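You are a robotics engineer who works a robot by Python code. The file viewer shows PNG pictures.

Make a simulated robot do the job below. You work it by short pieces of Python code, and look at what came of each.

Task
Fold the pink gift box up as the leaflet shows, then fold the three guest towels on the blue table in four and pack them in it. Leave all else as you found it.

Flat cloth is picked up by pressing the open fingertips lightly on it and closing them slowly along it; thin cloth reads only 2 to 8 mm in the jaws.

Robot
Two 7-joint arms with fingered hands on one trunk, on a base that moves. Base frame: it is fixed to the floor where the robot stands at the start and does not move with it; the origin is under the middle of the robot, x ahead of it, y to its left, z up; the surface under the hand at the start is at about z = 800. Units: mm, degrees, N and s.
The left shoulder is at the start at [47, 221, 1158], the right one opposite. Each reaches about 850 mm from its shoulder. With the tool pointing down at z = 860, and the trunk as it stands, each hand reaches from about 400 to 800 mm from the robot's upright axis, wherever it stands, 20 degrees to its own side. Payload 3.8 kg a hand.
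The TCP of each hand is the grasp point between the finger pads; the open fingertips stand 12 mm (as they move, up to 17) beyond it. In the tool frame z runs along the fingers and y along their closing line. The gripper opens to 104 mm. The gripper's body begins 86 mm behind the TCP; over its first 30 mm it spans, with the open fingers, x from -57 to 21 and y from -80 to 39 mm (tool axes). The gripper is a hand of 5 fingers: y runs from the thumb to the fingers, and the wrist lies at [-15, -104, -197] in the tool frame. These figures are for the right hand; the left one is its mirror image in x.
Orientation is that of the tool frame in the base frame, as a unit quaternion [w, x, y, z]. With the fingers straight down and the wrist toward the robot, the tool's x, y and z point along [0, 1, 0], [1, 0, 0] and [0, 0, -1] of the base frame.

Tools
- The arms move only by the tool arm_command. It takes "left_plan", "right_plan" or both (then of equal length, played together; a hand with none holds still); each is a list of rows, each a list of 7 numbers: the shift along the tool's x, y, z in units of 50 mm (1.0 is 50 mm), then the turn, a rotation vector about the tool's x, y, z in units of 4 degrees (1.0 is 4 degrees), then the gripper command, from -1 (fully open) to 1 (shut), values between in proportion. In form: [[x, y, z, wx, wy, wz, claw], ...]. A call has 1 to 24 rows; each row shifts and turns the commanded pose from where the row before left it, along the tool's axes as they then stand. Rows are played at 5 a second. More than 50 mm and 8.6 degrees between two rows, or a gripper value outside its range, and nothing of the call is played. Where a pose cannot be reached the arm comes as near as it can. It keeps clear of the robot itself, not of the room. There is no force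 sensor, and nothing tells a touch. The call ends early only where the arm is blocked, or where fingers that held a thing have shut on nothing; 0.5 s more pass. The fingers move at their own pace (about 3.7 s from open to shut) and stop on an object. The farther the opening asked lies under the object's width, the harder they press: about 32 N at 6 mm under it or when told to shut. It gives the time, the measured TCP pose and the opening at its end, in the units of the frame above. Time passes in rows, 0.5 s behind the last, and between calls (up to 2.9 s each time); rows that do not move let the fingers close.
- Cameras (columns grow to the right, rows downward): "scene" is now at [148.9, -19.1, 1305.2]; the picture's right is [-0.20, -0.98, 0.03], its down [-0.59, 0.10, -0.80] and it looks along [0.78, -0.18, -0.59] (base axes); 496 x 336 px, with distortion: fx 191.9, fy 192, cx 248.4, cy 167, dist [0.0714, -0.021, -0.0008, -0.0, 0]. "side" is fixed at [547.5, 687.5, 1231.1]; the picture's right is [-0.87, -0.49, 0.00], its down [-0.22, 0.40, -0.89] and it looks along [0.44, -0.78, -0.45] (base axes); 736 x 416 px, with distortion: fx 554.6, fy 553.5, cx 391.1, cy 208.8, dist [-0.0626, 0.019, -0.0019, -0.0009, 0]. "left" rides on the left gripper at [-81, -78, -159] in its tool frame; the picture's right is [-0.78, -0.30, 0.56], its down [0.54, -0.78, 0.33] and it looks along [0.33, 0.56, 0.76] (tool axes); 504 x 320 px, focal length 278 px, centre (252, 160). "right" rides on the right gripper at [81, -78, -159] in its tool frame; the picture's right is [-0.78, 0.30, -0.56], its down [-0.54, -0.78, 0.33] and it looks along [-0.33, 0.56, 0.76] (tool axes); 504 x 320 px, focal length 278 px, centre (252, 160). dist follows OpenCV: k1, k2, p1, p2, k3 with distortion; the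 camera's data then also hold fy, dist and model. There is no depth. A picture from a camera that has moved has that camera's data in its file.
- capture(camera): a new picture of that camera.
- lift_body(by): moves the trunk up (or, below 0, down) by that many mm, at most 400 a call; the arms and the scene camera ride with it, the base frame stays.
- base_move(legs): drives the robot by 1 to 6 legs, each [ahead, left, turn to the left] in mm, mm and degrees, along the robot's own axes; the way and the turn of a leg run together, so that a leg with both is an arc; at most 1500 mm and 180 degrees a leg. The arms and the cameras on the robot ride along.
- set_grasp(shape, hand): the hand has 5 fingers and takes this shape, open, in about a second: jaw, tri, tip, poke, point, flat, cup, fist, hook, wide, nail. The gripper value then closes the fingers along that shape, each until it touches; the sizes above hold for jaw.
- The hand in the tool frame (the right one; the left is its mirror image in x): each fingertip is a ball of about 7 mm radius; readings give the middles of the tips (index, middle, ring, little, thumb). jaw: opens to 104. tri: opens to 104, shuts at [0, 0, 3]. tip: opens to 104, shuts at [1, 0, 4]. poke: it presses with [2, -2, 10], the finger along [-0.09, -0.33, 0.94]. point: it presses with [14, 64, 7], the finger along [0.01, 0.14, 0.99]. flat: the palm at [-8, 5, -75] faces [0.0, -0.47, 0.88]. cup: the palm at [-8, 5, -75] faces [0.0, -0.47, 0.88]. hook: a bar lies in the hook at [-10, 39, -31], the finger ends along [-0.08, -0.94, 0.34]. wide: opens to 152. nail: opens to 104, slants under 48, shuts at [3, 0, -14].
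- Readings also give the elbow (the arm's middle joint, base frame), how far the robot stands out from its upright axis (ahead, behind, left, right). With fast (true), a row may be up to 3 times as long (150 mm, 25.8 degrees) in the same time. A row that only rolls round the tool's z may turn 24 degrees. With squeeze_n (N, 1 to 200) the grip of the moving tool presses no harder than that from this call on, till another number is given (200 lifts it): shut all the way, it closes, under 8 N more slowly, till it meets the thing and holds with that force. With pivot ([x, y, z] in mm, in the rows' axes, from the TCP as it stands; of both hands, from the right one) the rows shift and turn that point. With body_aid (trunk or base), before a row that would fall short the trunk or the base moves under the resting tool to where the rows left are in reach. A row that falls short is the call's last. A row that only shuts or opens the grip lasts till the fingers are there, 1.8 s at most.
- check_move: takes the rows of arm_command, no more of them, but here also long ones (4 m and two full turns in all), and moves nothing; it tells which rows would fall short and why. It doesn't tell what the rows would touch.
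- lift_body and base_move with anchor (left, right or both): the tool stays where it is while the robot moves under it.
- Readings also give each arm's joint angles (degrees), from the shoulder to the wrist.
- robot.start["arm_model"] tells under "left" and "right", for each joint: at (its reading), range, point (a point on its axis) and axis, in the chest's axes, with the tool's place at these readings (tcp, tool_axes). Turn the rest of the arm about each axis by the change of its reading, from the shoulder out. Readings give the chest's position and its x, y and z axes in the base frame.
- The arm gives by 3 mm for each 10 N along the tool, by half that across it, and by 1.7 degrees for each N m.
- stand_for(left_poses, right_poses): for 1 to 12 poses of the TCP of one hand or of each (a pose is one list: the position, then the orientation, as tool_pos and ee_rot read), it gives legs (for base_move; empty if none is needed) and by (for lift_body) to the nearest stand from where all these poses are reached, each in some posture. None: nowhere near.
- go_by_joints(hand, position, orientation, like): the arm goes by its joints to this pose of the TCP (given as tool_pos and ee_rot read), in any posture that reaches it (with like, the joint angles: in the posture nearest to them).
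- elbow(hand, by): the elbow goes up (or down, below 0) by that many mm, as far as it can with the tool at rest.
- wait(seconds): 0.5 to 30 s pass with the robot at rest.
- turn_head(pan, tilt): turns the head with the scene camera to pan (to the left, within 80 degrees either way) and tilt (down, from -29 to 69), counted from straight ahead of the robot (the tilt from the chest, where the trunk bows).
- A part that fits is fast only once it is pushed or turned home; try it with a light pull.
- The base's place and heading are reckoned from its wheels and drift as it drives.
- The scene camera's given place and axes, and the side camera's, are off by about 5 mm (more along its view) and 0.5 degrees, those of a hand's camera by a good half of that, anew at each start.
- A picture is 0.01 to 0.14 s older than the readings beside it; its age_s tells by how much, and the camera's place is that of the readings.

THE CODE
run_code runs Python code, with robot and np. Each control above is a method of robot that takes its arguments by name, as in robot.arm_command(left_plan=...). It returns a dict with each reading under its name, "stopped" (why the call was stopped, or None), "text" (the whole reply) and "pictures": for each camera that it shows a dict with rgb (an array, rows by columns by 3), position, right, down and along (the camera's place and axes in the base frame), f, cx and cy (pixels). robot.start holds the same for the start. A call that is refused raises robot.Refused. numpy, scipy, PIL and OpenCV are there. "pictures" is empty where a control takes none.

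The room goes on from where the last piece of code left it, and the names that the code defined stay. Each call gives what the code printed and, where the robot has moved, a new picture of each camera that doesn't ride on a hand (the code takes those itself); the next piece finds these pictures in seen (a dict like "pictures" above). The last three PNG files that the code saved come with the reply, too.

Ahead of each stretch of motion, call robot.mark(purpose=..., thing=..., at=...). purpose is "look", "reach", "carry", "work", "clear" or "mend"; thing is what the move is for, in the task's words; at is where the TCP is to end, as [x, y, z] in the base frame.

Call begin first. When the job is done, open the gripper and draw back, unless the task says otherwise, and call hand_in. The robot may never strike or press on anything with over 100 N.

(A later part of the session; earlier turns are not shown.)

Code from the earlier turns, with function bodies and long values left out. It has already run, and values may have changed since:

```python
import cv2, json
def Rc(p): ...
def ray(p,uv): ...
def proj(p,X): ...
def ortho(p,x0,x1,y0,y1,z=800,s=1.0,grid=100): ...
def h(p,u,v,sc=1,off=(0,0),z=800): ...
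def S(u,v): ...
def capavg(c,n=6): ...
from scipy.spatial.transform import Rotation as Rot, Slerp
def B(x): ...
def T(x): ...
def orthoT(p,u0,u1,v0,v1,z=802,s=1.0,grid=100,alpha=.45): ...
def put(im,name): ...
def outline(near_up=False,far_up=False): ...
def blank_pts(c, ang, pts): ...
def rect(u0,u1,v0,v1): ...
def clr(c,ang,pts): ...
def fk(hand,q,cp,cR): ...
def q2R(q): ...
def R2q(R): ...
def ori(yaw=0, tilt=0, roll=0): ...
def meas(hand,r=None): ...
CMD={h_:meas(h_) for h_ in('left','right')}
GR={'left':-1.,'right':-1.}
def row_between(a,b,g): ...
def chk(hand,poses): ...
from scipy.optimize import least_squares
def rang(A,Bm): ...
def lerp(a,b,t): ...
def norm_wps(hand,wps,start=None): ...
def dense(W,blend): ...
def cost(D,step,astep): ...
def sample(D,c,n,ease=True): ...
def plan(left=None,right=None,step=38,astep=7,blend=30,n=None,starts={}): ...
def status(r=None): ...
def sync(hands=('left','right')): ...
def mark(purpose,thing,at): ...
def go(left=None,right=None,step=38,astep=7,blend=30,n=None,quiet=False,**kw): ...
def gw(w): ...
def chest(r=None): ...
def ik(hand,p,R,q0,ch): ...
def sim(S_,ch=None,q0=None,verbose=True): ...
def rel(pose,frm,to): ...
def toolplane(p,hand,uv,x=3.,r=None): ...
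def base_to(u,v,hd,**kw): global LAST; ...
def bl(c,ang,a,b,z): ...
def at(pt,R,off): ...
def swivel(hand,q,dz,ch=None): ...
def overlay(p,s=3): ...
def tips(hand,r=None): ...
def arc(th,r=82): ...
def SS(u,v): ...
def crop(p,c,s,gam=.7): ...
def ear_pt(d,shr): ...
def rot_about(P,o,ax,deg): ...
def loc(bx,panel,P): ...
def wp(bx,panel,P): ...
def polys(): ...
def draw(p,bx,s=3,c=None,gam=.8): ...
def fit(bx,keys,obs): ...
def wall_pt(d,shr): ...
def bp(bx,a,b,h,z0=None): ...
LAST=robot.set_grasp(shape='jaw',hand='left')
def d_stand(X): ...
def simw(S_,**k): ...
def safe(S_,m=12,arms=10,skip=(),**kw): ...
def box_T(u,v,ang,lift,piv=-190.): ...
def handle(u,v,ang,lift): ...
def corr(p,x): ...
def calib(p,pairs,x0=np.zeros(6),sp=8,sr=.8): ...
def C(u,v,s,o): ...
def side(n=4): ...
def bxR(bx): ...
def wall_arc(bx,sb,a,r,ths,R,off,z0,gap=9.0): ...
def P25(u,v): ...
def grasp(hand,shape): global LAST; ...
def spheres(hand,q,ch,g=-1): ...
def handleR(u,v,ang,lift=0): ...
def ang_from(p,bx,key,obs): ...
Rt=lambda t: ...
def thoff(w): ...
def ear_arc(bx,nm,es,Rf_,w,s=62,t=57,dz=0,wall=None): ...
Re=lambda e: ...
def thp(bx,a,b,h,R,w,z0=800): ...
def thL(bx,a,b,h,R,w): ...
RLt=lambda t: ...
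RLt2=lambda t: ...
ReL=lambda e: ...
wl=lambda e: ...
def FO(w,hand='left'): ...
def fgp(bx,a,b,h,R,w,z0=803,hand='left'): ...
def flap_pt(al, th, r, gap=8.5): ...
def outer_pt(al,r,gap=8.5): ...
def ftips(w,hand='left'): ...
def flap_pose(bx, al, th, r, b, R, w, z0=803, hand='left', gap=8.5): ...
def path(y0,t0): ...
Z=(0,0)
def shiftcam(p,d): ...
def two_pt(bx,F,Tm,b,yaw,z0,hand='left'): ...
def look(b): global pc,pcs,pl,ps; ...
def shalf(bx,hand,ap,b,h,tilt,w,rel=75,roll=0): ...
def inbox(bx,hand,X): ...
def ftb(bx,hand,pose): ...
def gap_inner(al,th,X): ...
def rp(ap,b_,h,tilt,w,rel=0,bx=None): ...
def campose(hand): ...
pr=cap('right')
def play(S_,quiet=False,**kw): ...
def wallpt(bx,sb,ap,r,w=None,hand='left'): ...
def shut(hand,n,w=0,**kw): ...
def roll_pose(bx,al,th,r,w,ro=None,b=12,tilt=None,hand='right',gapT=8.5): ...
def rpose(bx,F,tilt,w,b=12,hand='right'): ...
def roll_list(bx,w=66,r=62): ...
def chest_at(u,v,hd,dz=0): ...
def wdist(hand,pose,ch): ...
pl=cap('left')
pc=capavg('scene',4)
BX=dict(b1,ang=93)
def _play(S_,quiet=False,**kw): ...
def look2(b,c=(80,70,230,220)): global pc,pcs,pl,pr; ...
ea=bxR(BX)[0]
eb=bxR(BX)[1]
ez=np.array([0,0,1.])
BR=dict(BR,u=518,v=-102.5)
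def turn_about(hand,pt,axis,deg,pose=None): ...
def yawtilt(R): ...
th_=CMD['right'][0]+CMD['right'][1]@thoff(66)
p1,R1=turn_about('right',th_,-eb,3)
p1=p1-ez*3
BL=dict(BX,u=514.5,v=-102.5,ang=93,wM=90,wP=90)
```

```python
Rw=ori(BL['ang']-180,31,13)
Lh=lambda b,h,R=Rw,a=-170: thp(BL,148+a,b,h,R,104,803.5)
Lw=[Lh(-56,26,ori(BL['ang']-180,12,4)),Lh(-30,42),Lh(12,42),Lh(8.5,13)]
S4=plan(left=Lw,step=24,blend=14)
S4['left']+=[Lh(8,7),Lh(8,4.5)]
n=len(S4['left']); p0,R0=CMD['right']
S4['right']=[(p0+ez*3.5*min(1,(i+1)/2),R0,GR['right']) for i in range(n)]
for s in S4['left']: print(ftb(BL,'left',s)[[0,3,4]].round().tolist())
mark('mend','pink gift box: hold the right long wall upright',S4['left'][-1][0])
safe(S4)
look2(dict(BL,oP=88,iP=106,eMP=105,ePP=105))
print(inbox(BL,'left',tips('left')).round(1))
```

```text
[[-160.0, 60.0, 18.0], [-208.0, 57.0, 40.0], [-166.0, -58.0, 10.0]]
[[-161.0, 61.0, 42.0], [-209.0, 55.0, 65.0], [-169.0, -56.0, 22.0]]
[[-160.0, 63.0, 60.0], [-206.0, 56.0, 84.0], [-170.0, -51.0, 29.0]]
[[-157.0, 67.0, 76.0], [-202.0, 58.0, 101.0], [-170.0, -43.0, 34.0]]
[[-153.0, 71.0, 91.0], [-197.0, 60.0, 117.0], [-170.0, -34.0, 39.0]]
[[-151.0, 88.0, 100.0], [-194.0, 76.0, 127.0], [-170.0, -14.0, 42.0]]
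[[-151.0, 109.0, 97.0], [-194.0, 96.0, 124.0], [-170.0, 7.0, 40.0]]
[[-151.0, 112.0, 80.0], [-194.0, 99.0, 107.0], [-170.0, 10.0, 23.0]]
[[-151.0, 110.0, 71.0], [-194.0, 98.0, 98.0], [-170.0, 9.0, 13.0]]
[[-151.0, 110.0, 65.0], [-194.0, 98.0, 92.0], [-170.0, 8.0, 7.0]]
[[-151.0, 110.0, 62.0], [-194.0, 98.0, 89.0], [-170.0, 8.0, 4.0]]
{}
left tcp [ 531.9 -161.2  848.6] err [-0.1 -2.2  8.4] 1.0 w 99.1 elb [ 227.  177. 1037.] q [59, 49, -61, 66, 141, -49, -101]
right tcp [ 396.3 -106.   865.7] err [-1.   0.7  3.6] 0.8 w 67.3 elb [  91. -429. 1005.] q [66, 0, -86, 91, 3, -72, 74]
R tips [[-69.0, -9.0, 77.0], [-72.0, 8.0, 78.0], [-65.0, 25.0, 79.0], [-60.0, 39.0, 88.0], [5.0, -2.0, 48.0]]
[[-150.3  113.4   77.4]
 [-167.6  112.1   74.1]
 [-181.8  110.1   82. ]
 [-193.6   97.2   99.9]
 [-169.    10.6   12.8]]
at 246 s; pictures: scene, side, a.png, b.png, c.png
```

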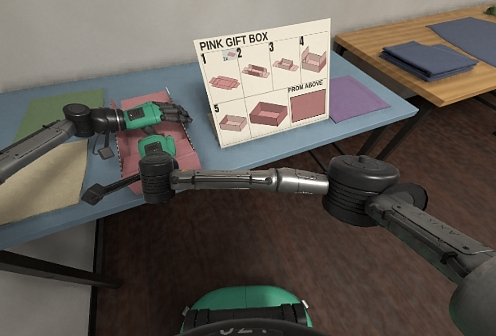

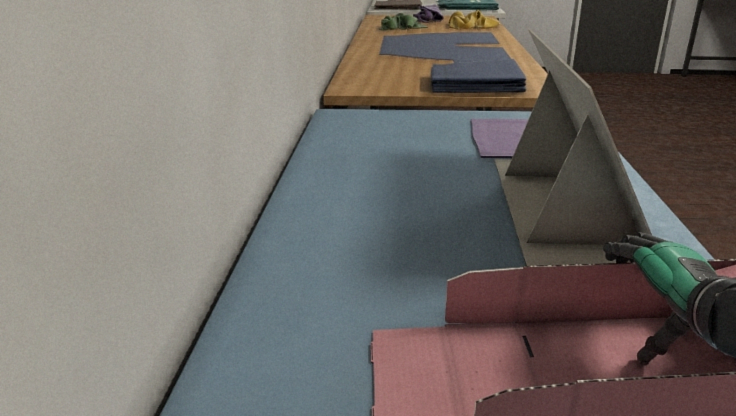

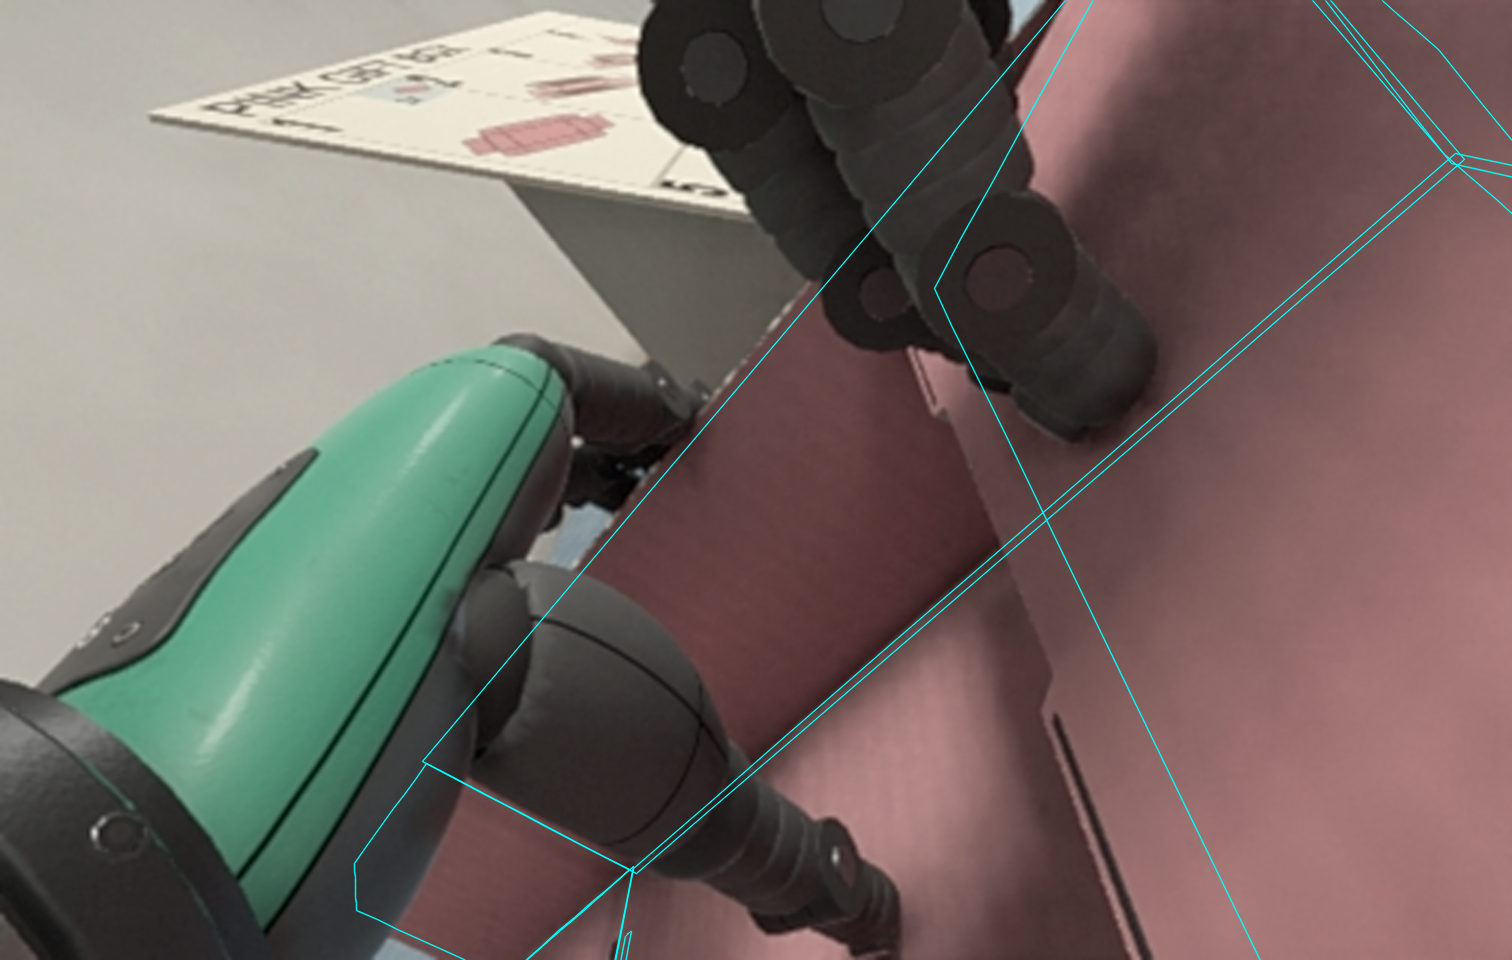

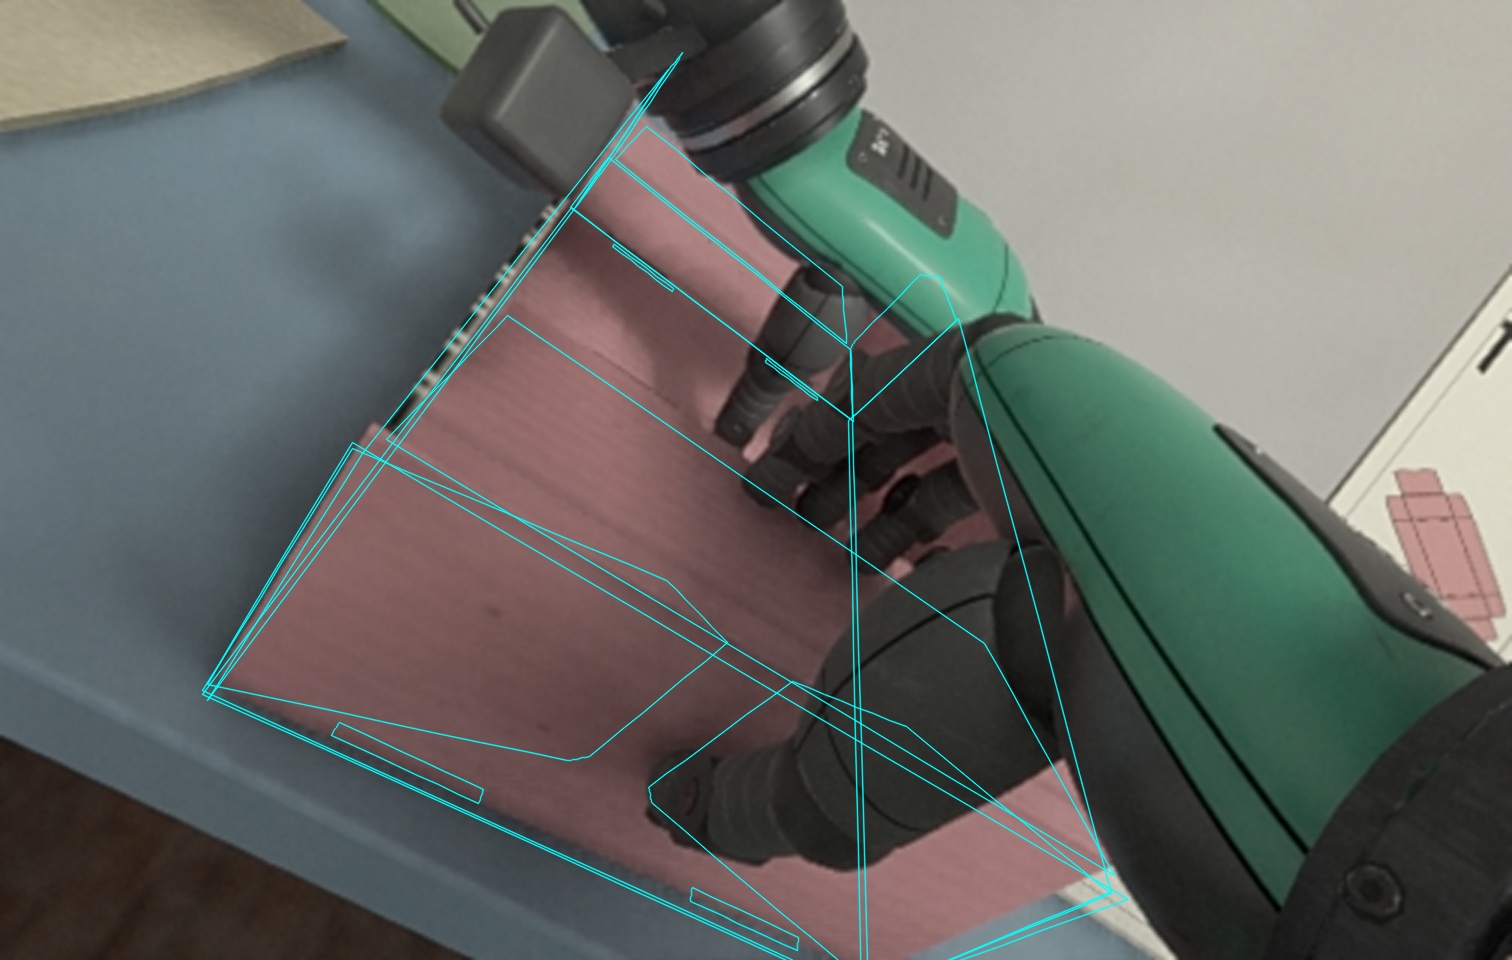

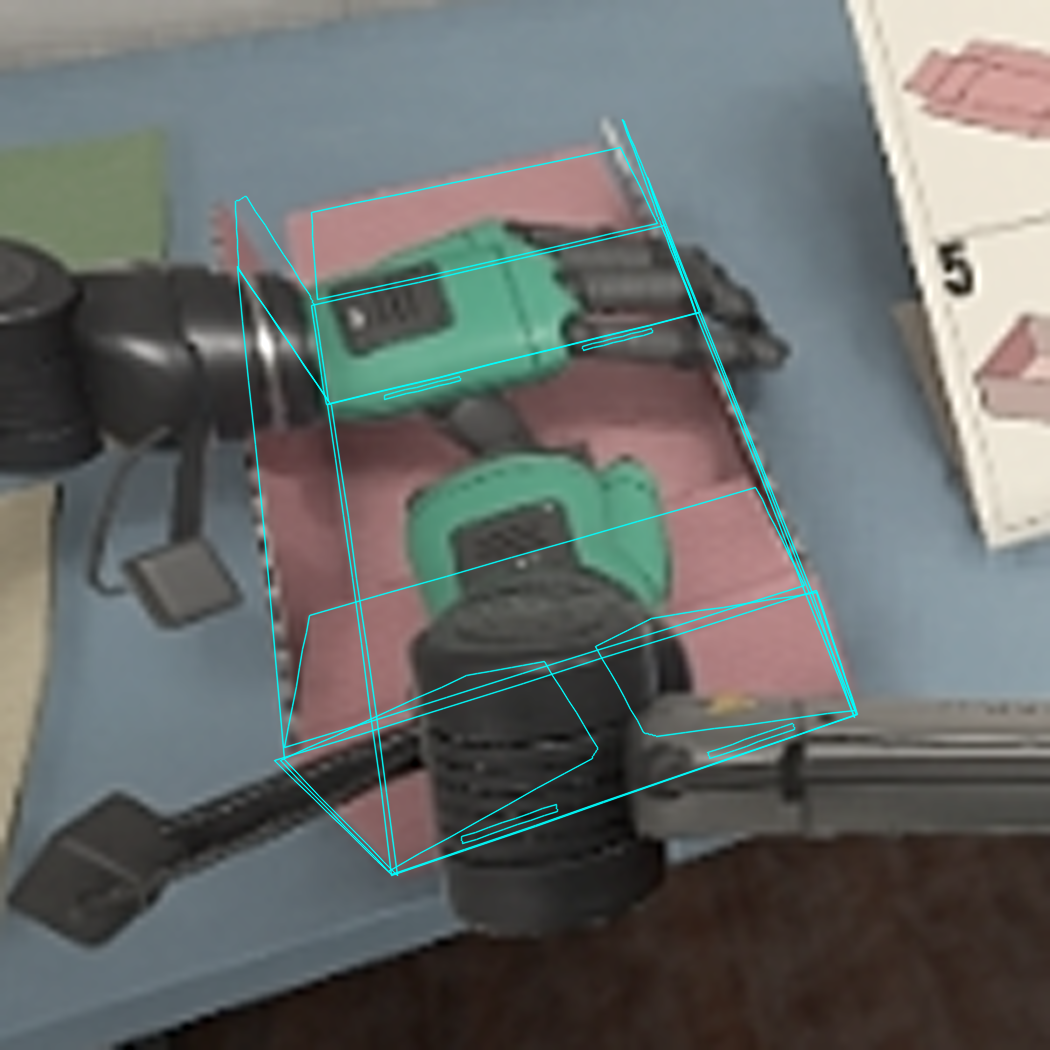

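```python
def fitx(bx,keys,pts=(),lines=()):
    # lines: (pic,panel,P1,P2,[uv...]) -> distance of pixels to the projected line
    def res(x):
        b=dict(bx,**dict(zip(keys,x))); r=[proj(p,B(wp(b,nm,P_)))-uv for p,nm,P_,uv in pts]
        for p,nm,P1,P2,uvs in lines:
            X1,X2=B(wp(b,nm,P1)),B(wp(b,nm,P2)); o=np.array(p['position']); n=np.cross(X1-o,X2-o); n/=np.linalg.norm(n); r.append(ray(p,uvs)@n*p['f'])
        return np.concatenate(r)
    s=least_squares(res,[bx[k] for k in keys],loss='soft_l1'); b=dict(bx,**{k:round(float(v),1) for k,v in zip(keys,s.x)})
    print({k:b[k] for k in keys},'res px',s.fun.round(1)); return b
c3=lambda u,v: C(u,v,3,Z)
lines=[(pl,'b',(0,91,0),(100,91,0),[c3(770,748),c3(990,552)]),(pl,'wP',(0,175,0),(100,175,0),[c3(580,567),c3(810,290)])]
pts=[(pl,'iP',(321,-30.5,-3),c3(1052,675)),(pl,'iP',(321,30.5,-3),c3(947,413))]
b5=fitx(dict(BL,oP=88,iP=106),['u','v','z','ang'],pts,lines)
print(((tips('left')-[b5['u'],b5['v'],b5['z']-3])@bxR(b5).T+[-148,0,0]).round(1))
put(crop(pl,(170,100,280,200),9,.5),'a.png'); ps=side(); put(crop(ps,(570,210,736,330),7,.6),'b.png')
```

```text
{'u': 517.4, 'v': -98.4, 'z': 805.5, 'ang': 92.9} res px [-0.5  0.  -0.1 -4.9 -1.5 -3.   0.  -0.7]
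[[-147.4  117.3   78.4]
 [-164.7  116.    75.1]
 [-178.9  114.    83. ]
 [-190.6  101.1  100.9]
 [-165.9   14.5   13.8]]
at 246 s; pictures: a.png, b.png
```

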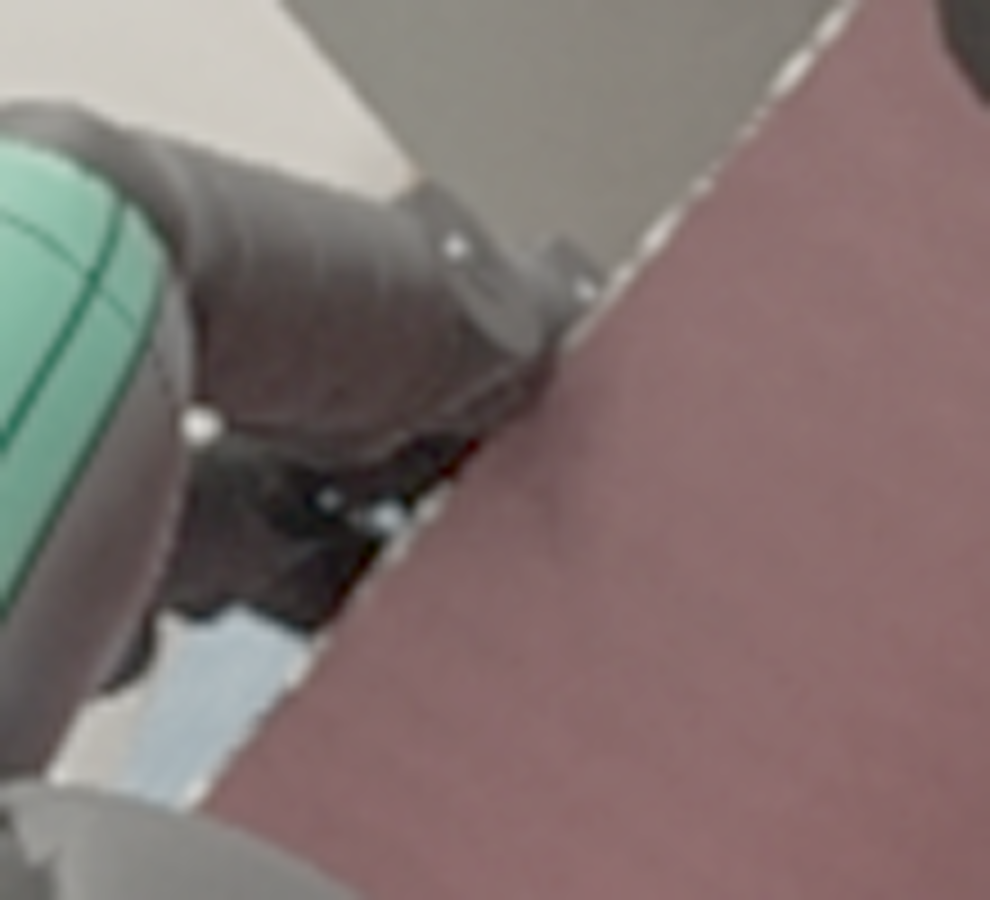

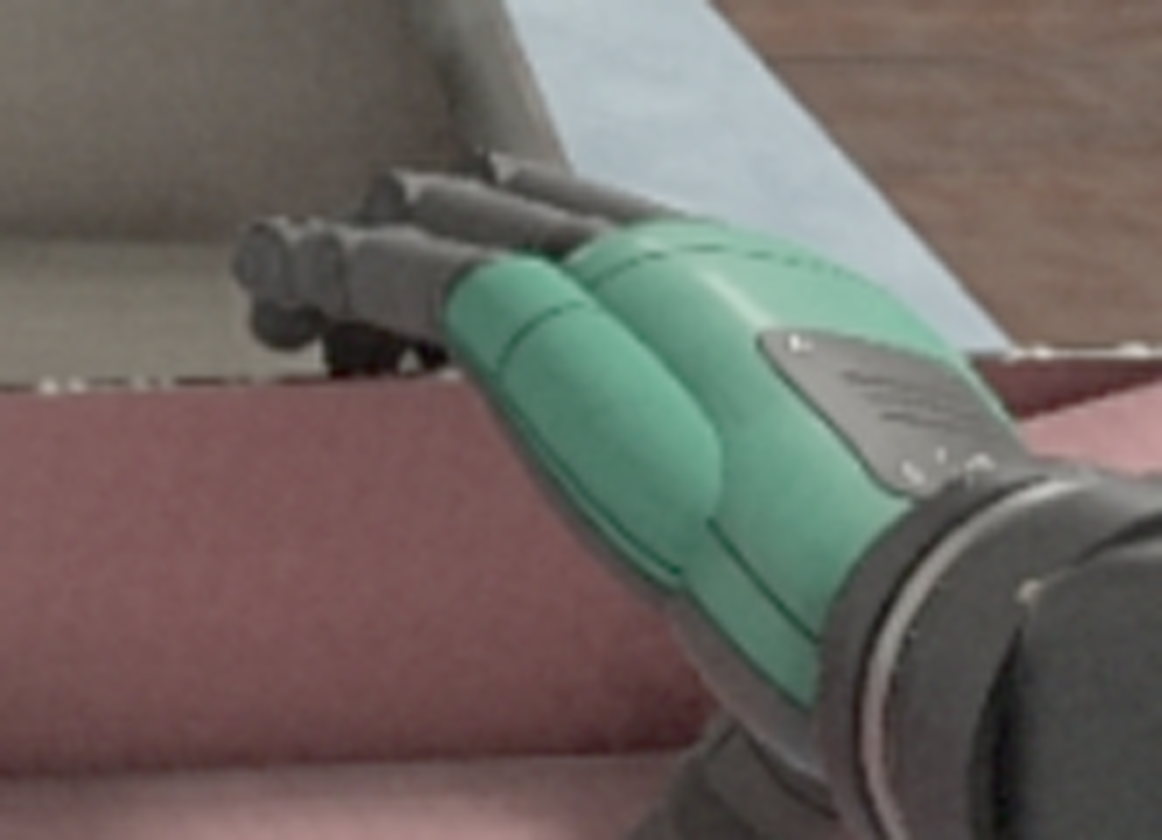

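```python
p0,R0=CMD['left']
Lq=[(p0+ez*8-eb*1,R0,-1.),(p0+ez*10.5-eb*8,R0,-1.),(p0+ez*6-eb*8,R0,-1.),(p0+ez*3-eb*8,R0,-1.)]
Rdown=CMD['right']
th_=CMD['right'][0]+CMD['right'][1]@thoff(66)
p1,R1=turn_about('right',th_,eb,6); p1=p1+ez*15-ea*2
Rq=[(Rdown[0],Rdown[1],GR['right'])]*4+plan(right=[(p1,R1)],n=3)['right']
Lq+=[Lq[-1]]*3
mark('mend','pink gift box: let the right ear spring back',p1)
safe({'left':Lq,'right':Rq})
BR=dict(BR,u=520); BL=dict(BL,u=517,v=-101)
look2(dict(BR,oP=88,iP=90,wP=87,wM=80,eMP=105,ePP=90))
print(inbox(BL,'left',tips('left')).round(1))
```

```text
{}
left tcp [ 532.6 -151.6  848.1] err [ 1.  -0.5  4.9] 0.5 w 98.2 elb [ 225.  183. 1038.] q [58, 50, -60, 66, 141, -49, -101]
right tcp [ 396.1 -106.   880.6] err [-1.2  0.7 -0.3] 0.3 w 63.8 elb [  89. -436. 1003.] q [65, 1, -87, 95, -3, -72, 76]
R tips [[-57.0, -10.0, 92.0], [-63.0, 7.0, 95.0], [-57.0, 24.0, 96.0], [-50.0, 38.0, 108.0], [8.0, -4.0, 59.0]]
[[-149.1  102.5   68.6]
 [-166.3  104.    73. ]
 [-180.5  102.2   81. ]
 [-192.3   89.3   99. ]
 [-167.4    1.9   12.8]]
at 248 s; pictures: scene, side, a.png, b.png, c.png
```

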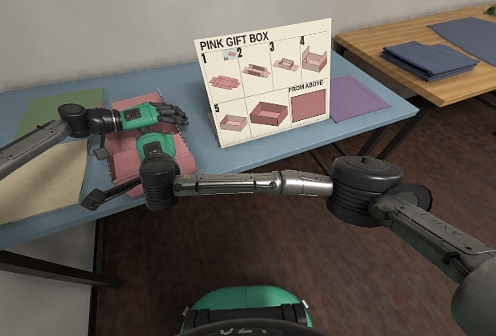

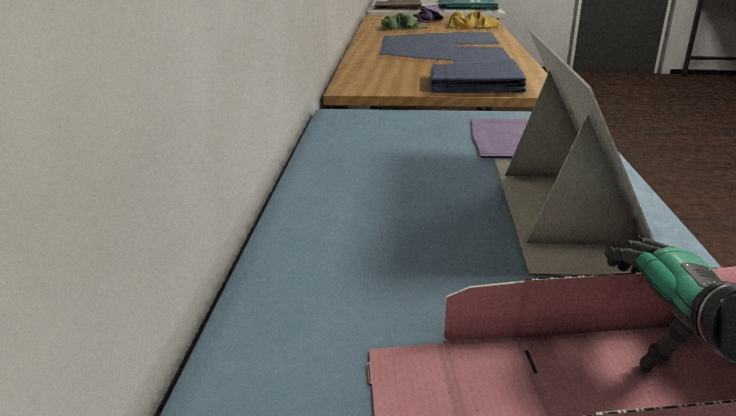

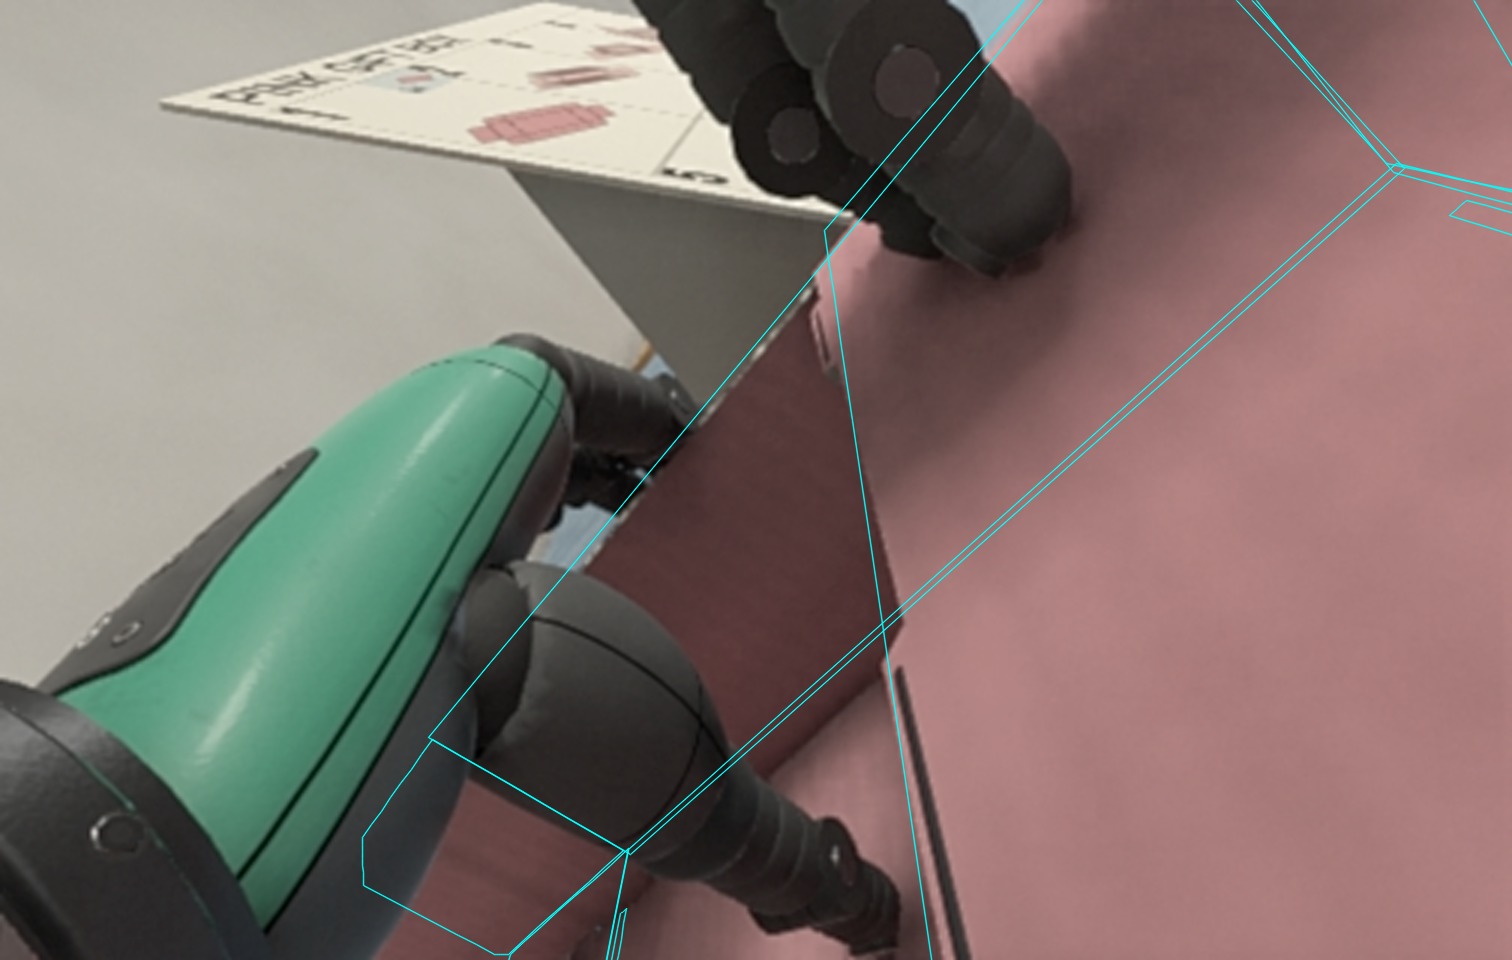

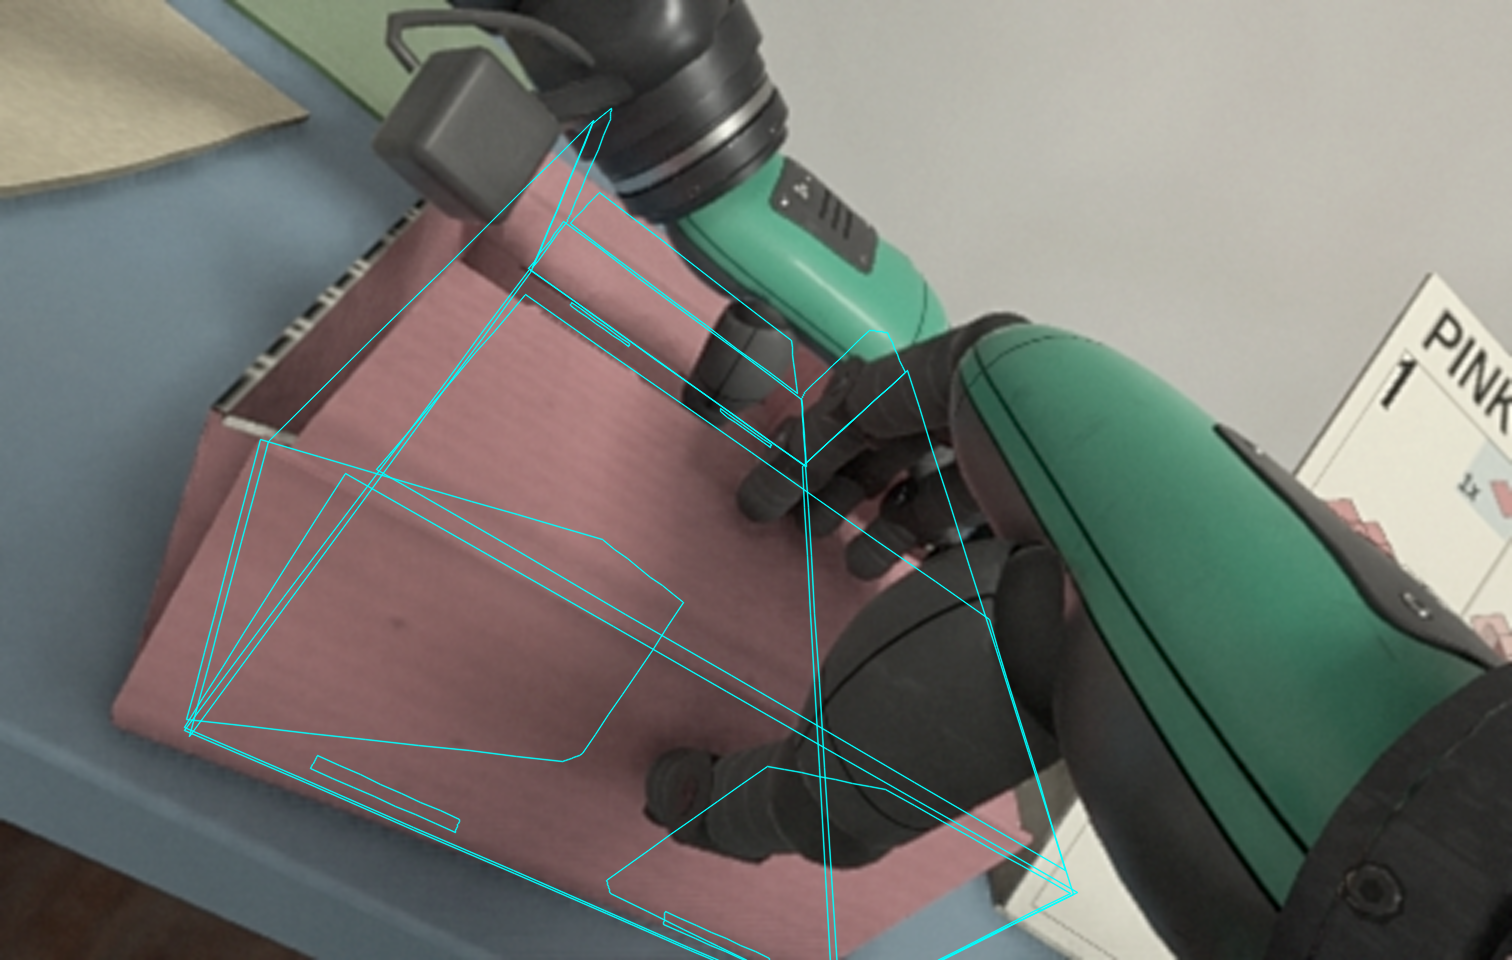

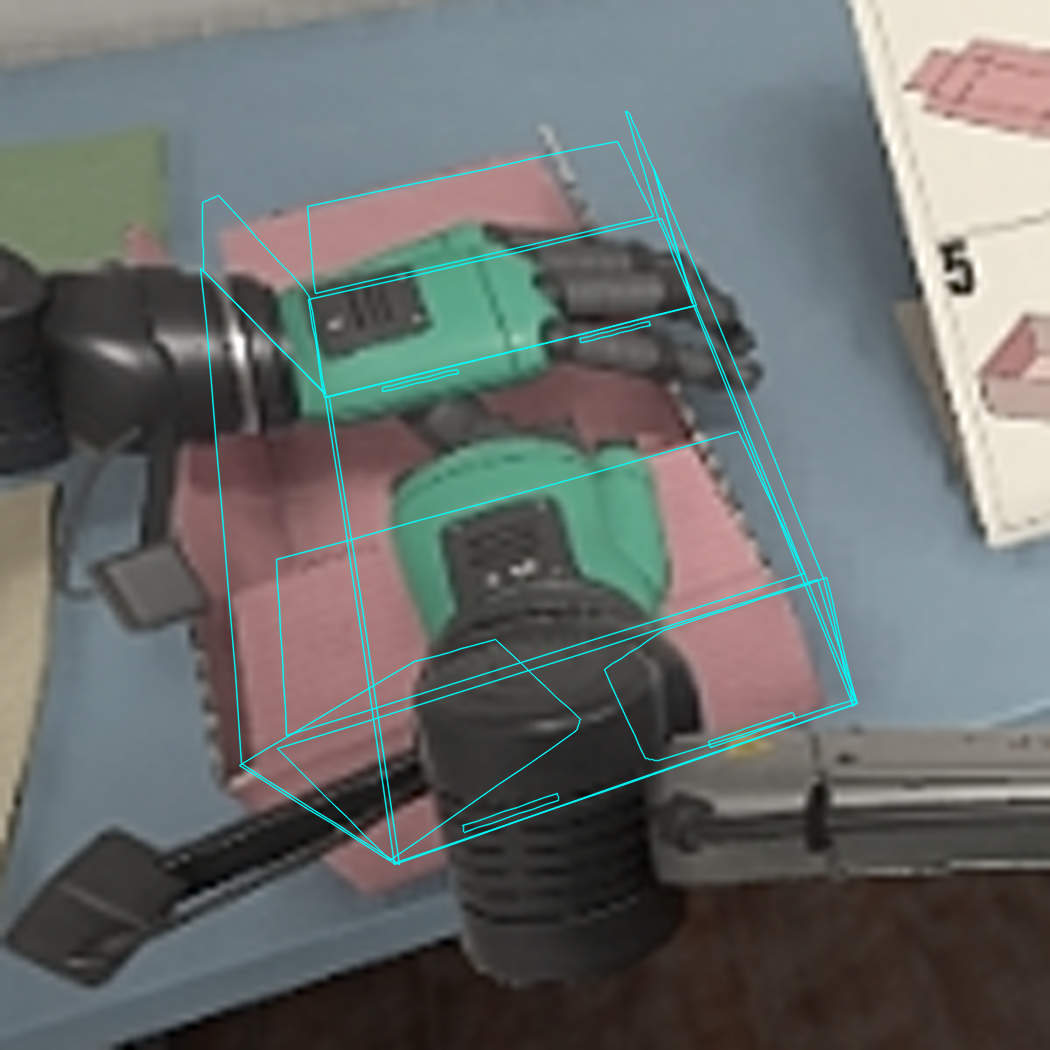

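```python
ps=side()
put(crop(pr,(300,240,380,310),12,.7),'a.png'); put(crop(pc,(150,80,210,180),10,.7),'b.png'); put(crop(ps,(360,220,736,416),4,.7),'c.png')
obsR=[(pr,'b',(149,-93,-2),c3(112,720)),(pr,'oP',(230,-93,-3),c3(250,450)),(pr,'oP',(230,93,-3),c3(1032,840)),(pr,'iP',(321,-86,-3),c3(460,262)),(pr,'wM',(148,-175,-1.5),c3(213,408))]
bR=fitx(dict(BR,oP=88,iP=90,wM=80,wP=90),['u','v','ang','wM','oP','iP'],obsR,[(pr,'wM',(0,-175,-1.5),(100,-175,-1.5),[c3(420,202)])])
print(((tips('right')-[bR['u'],bR['v'],bR['z']-3])@bxR(bR).T+[-148,0,0]).round(1))
print(LAST['left_fingertips'],LAST['right_fingertips'])
```

```text
{'u': 523.4, 'v': -80.7, 'ang': 96.7, 'wM': 83.7, 'oP': 88.9, 'iP': 93.6} res px [ 0.  -2.2  2.5  0.2 -3.4  1.  -1.1 -0.5 -0.5  1.1  0.3]
[[-51.8   6.   92. ]
 [-56.3  23.6  95.1]
 [-49.7  40.   96.5]
 [-42.2  53.8 108.2]
 [ 13.8   7.7  59.4]]
[[-6.5, 57.2, 4.4], [11.2, 58.9, 4.8], [26.9, 59.8, 0.0], [42.4, 56.7, -19.4], [-0.4, -59.0, 2.0]] [[6.1, 34.7, 4.2], [-11.1, 41.0, 3.9], [-27.9, 36.6, 0.0], [-42.1, 35.9, -13.5], [0.7, -38.4, 3.8]]
at 248 s; pictures: a.png, b.png, c.png
```

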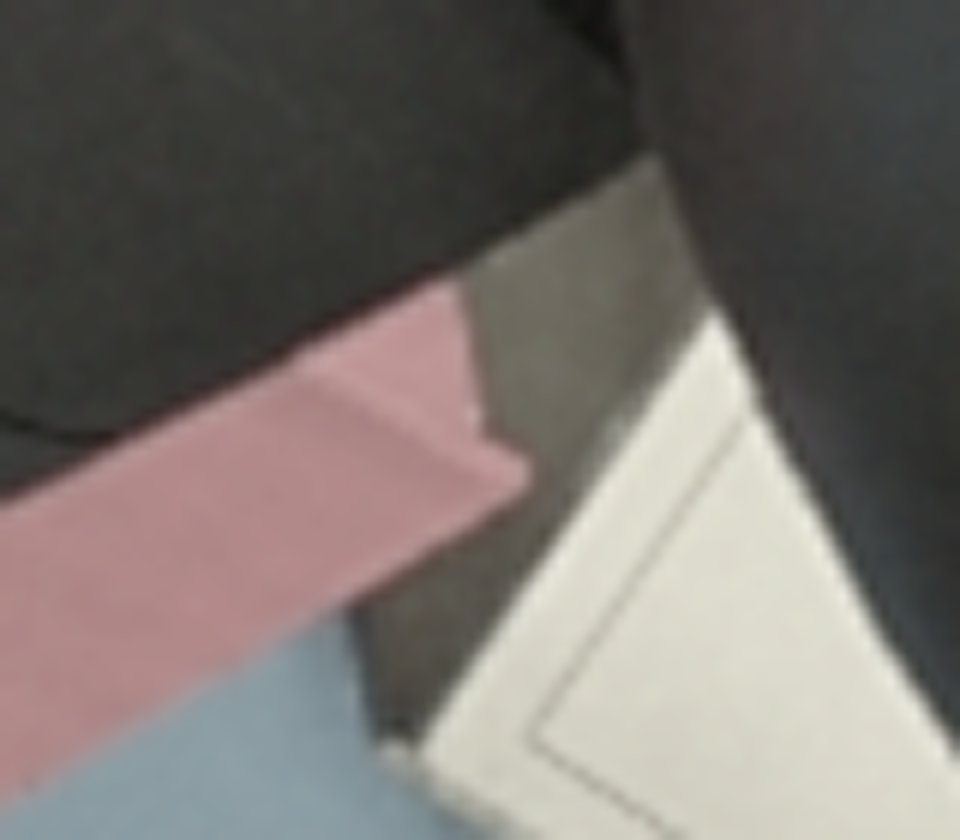

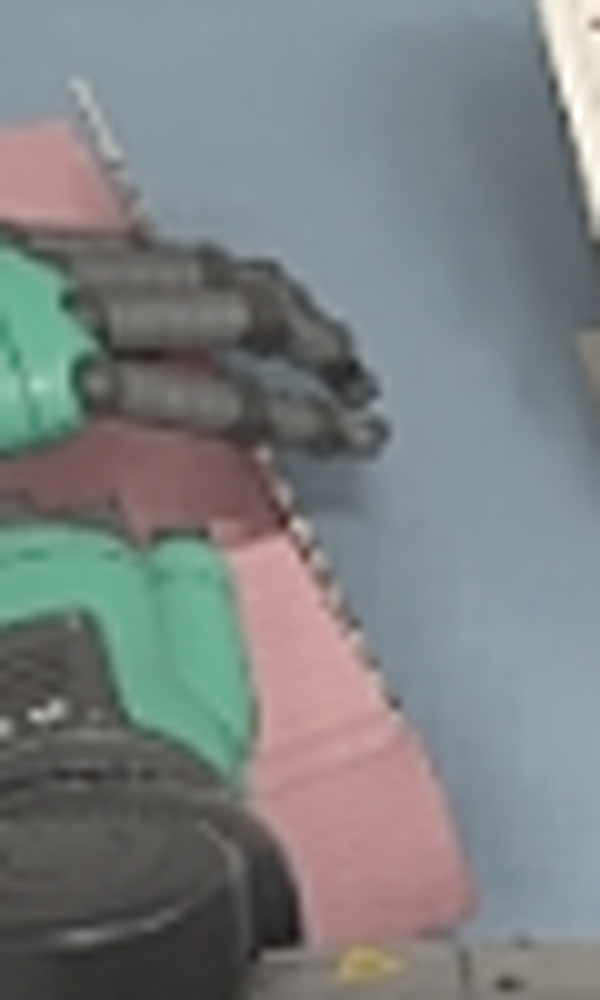

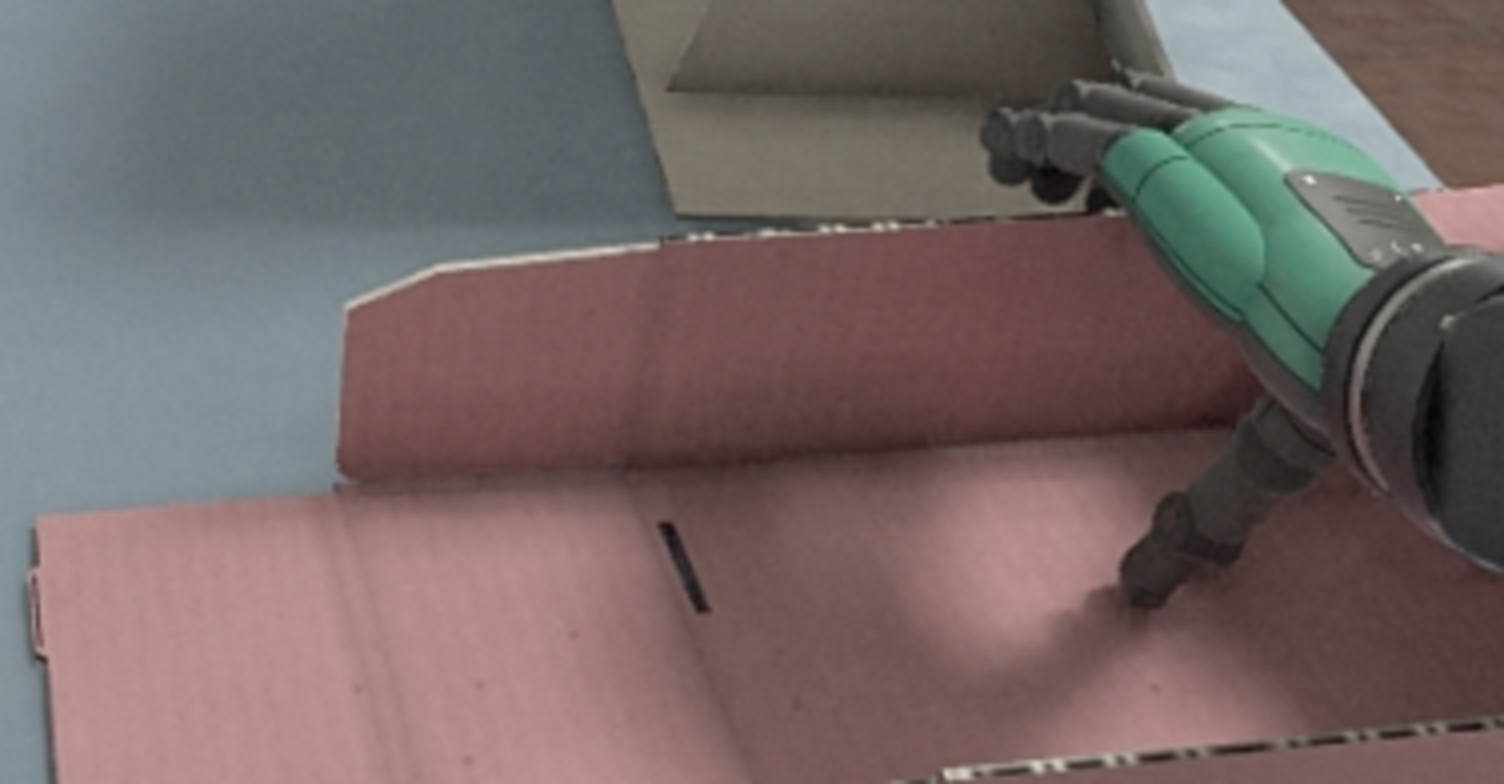

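```python
pr=capavg('right',4)
put(crop(pr,(60,120,120,170),18,.8),'a.png')
im=crop(pr,(60,120,120,170),18,.8)
for e,col in((90,(0,255,255)),(100,(0,255,0)),(110,(255,255,0)),(120,(255,0,0))):
    b=dict(bR,eMP=e); X=wp(b,'eMP',[(150,-173.5,-1.5),(180,-171.8,-1.5)]); uv=(proj(pr,B(X))-[60,120]+.5)*18-.5
    print(e,np.degrees(np.arctan2(*(uv[1]-uv[0])[::-1])).round(1))
    cv2.line(im,tuple(uv[0].astype(int).tolist()),tuple(uv[1].astype(int).tolist()),col,1,cv2.LINE_AA)
put(im,'a.png')
```

```text
90 25.3
100 19.6
110 14.2
120 8.8
at 248 s; pictures: a.png
```

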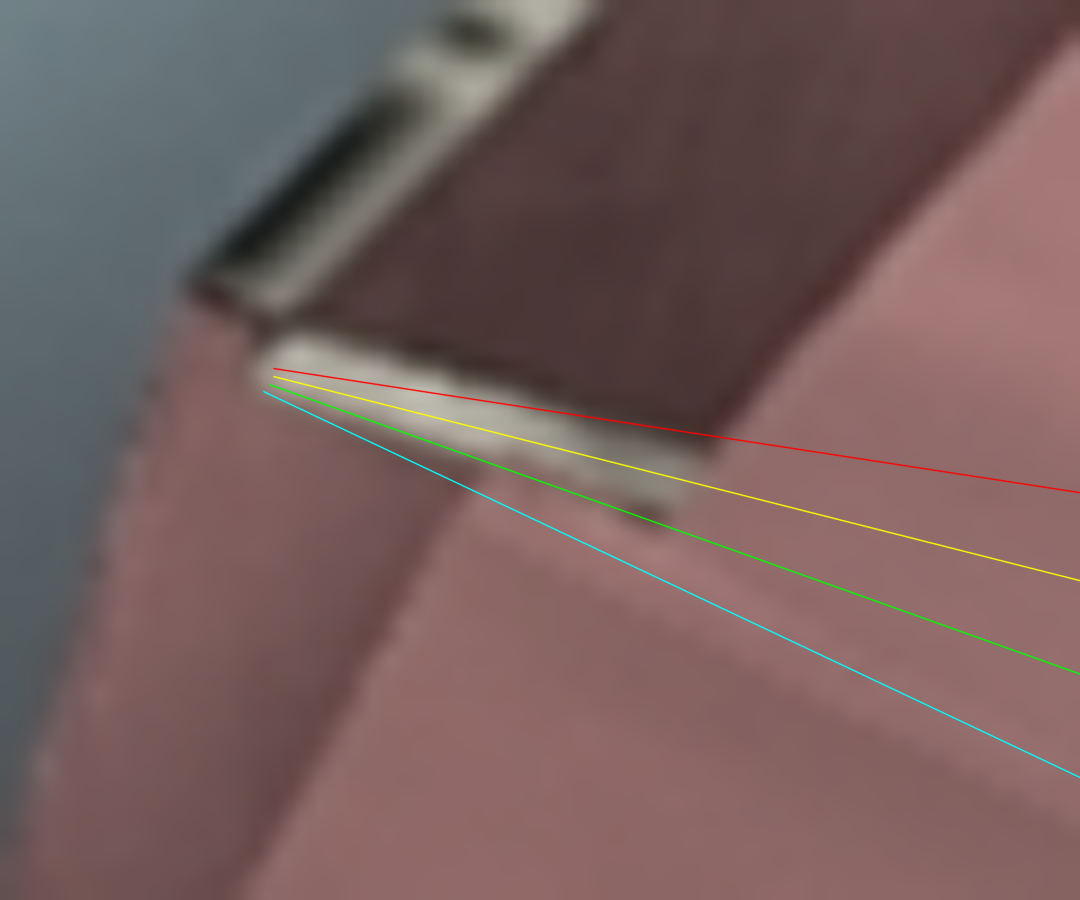

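```python
BR=dict(bR,u=522.5); ea,eb=bxR(BR)[:2]
def rstep(bx,th,r=61,w=66,al=89.5,aT=9.5,b=18,dz=0):
    F=flap_pt(al,th,r)+[0,dz]; t=np.degrees(np.arccos(min(1,(aT-F[0])/(w+14.6)))); return rpose(bx,F,t,w,b)
def force(hand):
    p,R=meas(hand); e=R.T@(p-CMD[hand][0]); return (R@(e/np.array([.15,.15,.3]))).round(1)
mark('work','pink gift box: roll inner wall over the ears',rstep(BR,122)[0])
for th,n in((109,4),(115,1),(121,1)):
    P=rstep(BR,th,dz=-1.5); safe(plan(right=[P],n=n),quiet=True)
    e=(meas('right')[0]-CMD['right'][0]); print(th,'err',e.round(1),'w',LAST['right_width'],inbox(BR,'right',tips('right'))[[0,1,4]].round().tolist())
    if e[2]>6: break
look2(dict(BR,oP=89,iP=th,wP=90,wM=90,eMP=100,ePP=90))
```

```text
{}

109 err [-0.4 -0.4  3. ] w 65.0 [[-62.0, 3.0, 77.0], [-67.0, 18.0, 78.0], [10.0, 7.0, 52.0]]
{}

115 err [-0.1 -0.3  2.9] w 64.0 [[-62.0, 1.0, 70.0], [-66.0, 18.0, 72.0], [10.0, 7.0, 42.0]]
{}

121 err [-0.  -0.1  3.5] w 64.4 [[-61.0, 1.0, 64.0], [-64.0, 18.0, 66.0], [10.0, 7.0, 31.0]]
R tips [[-61.0, 1.0, 64.0], [-64.0, 18.0, 66.0], [-57.0, 35.0, 67.0], [-51.0, 49.0, 80.0], [10.0, 7.0, 31.0]]
at 252 s; pictures: scene, side, a.png, b.png, c.png
```

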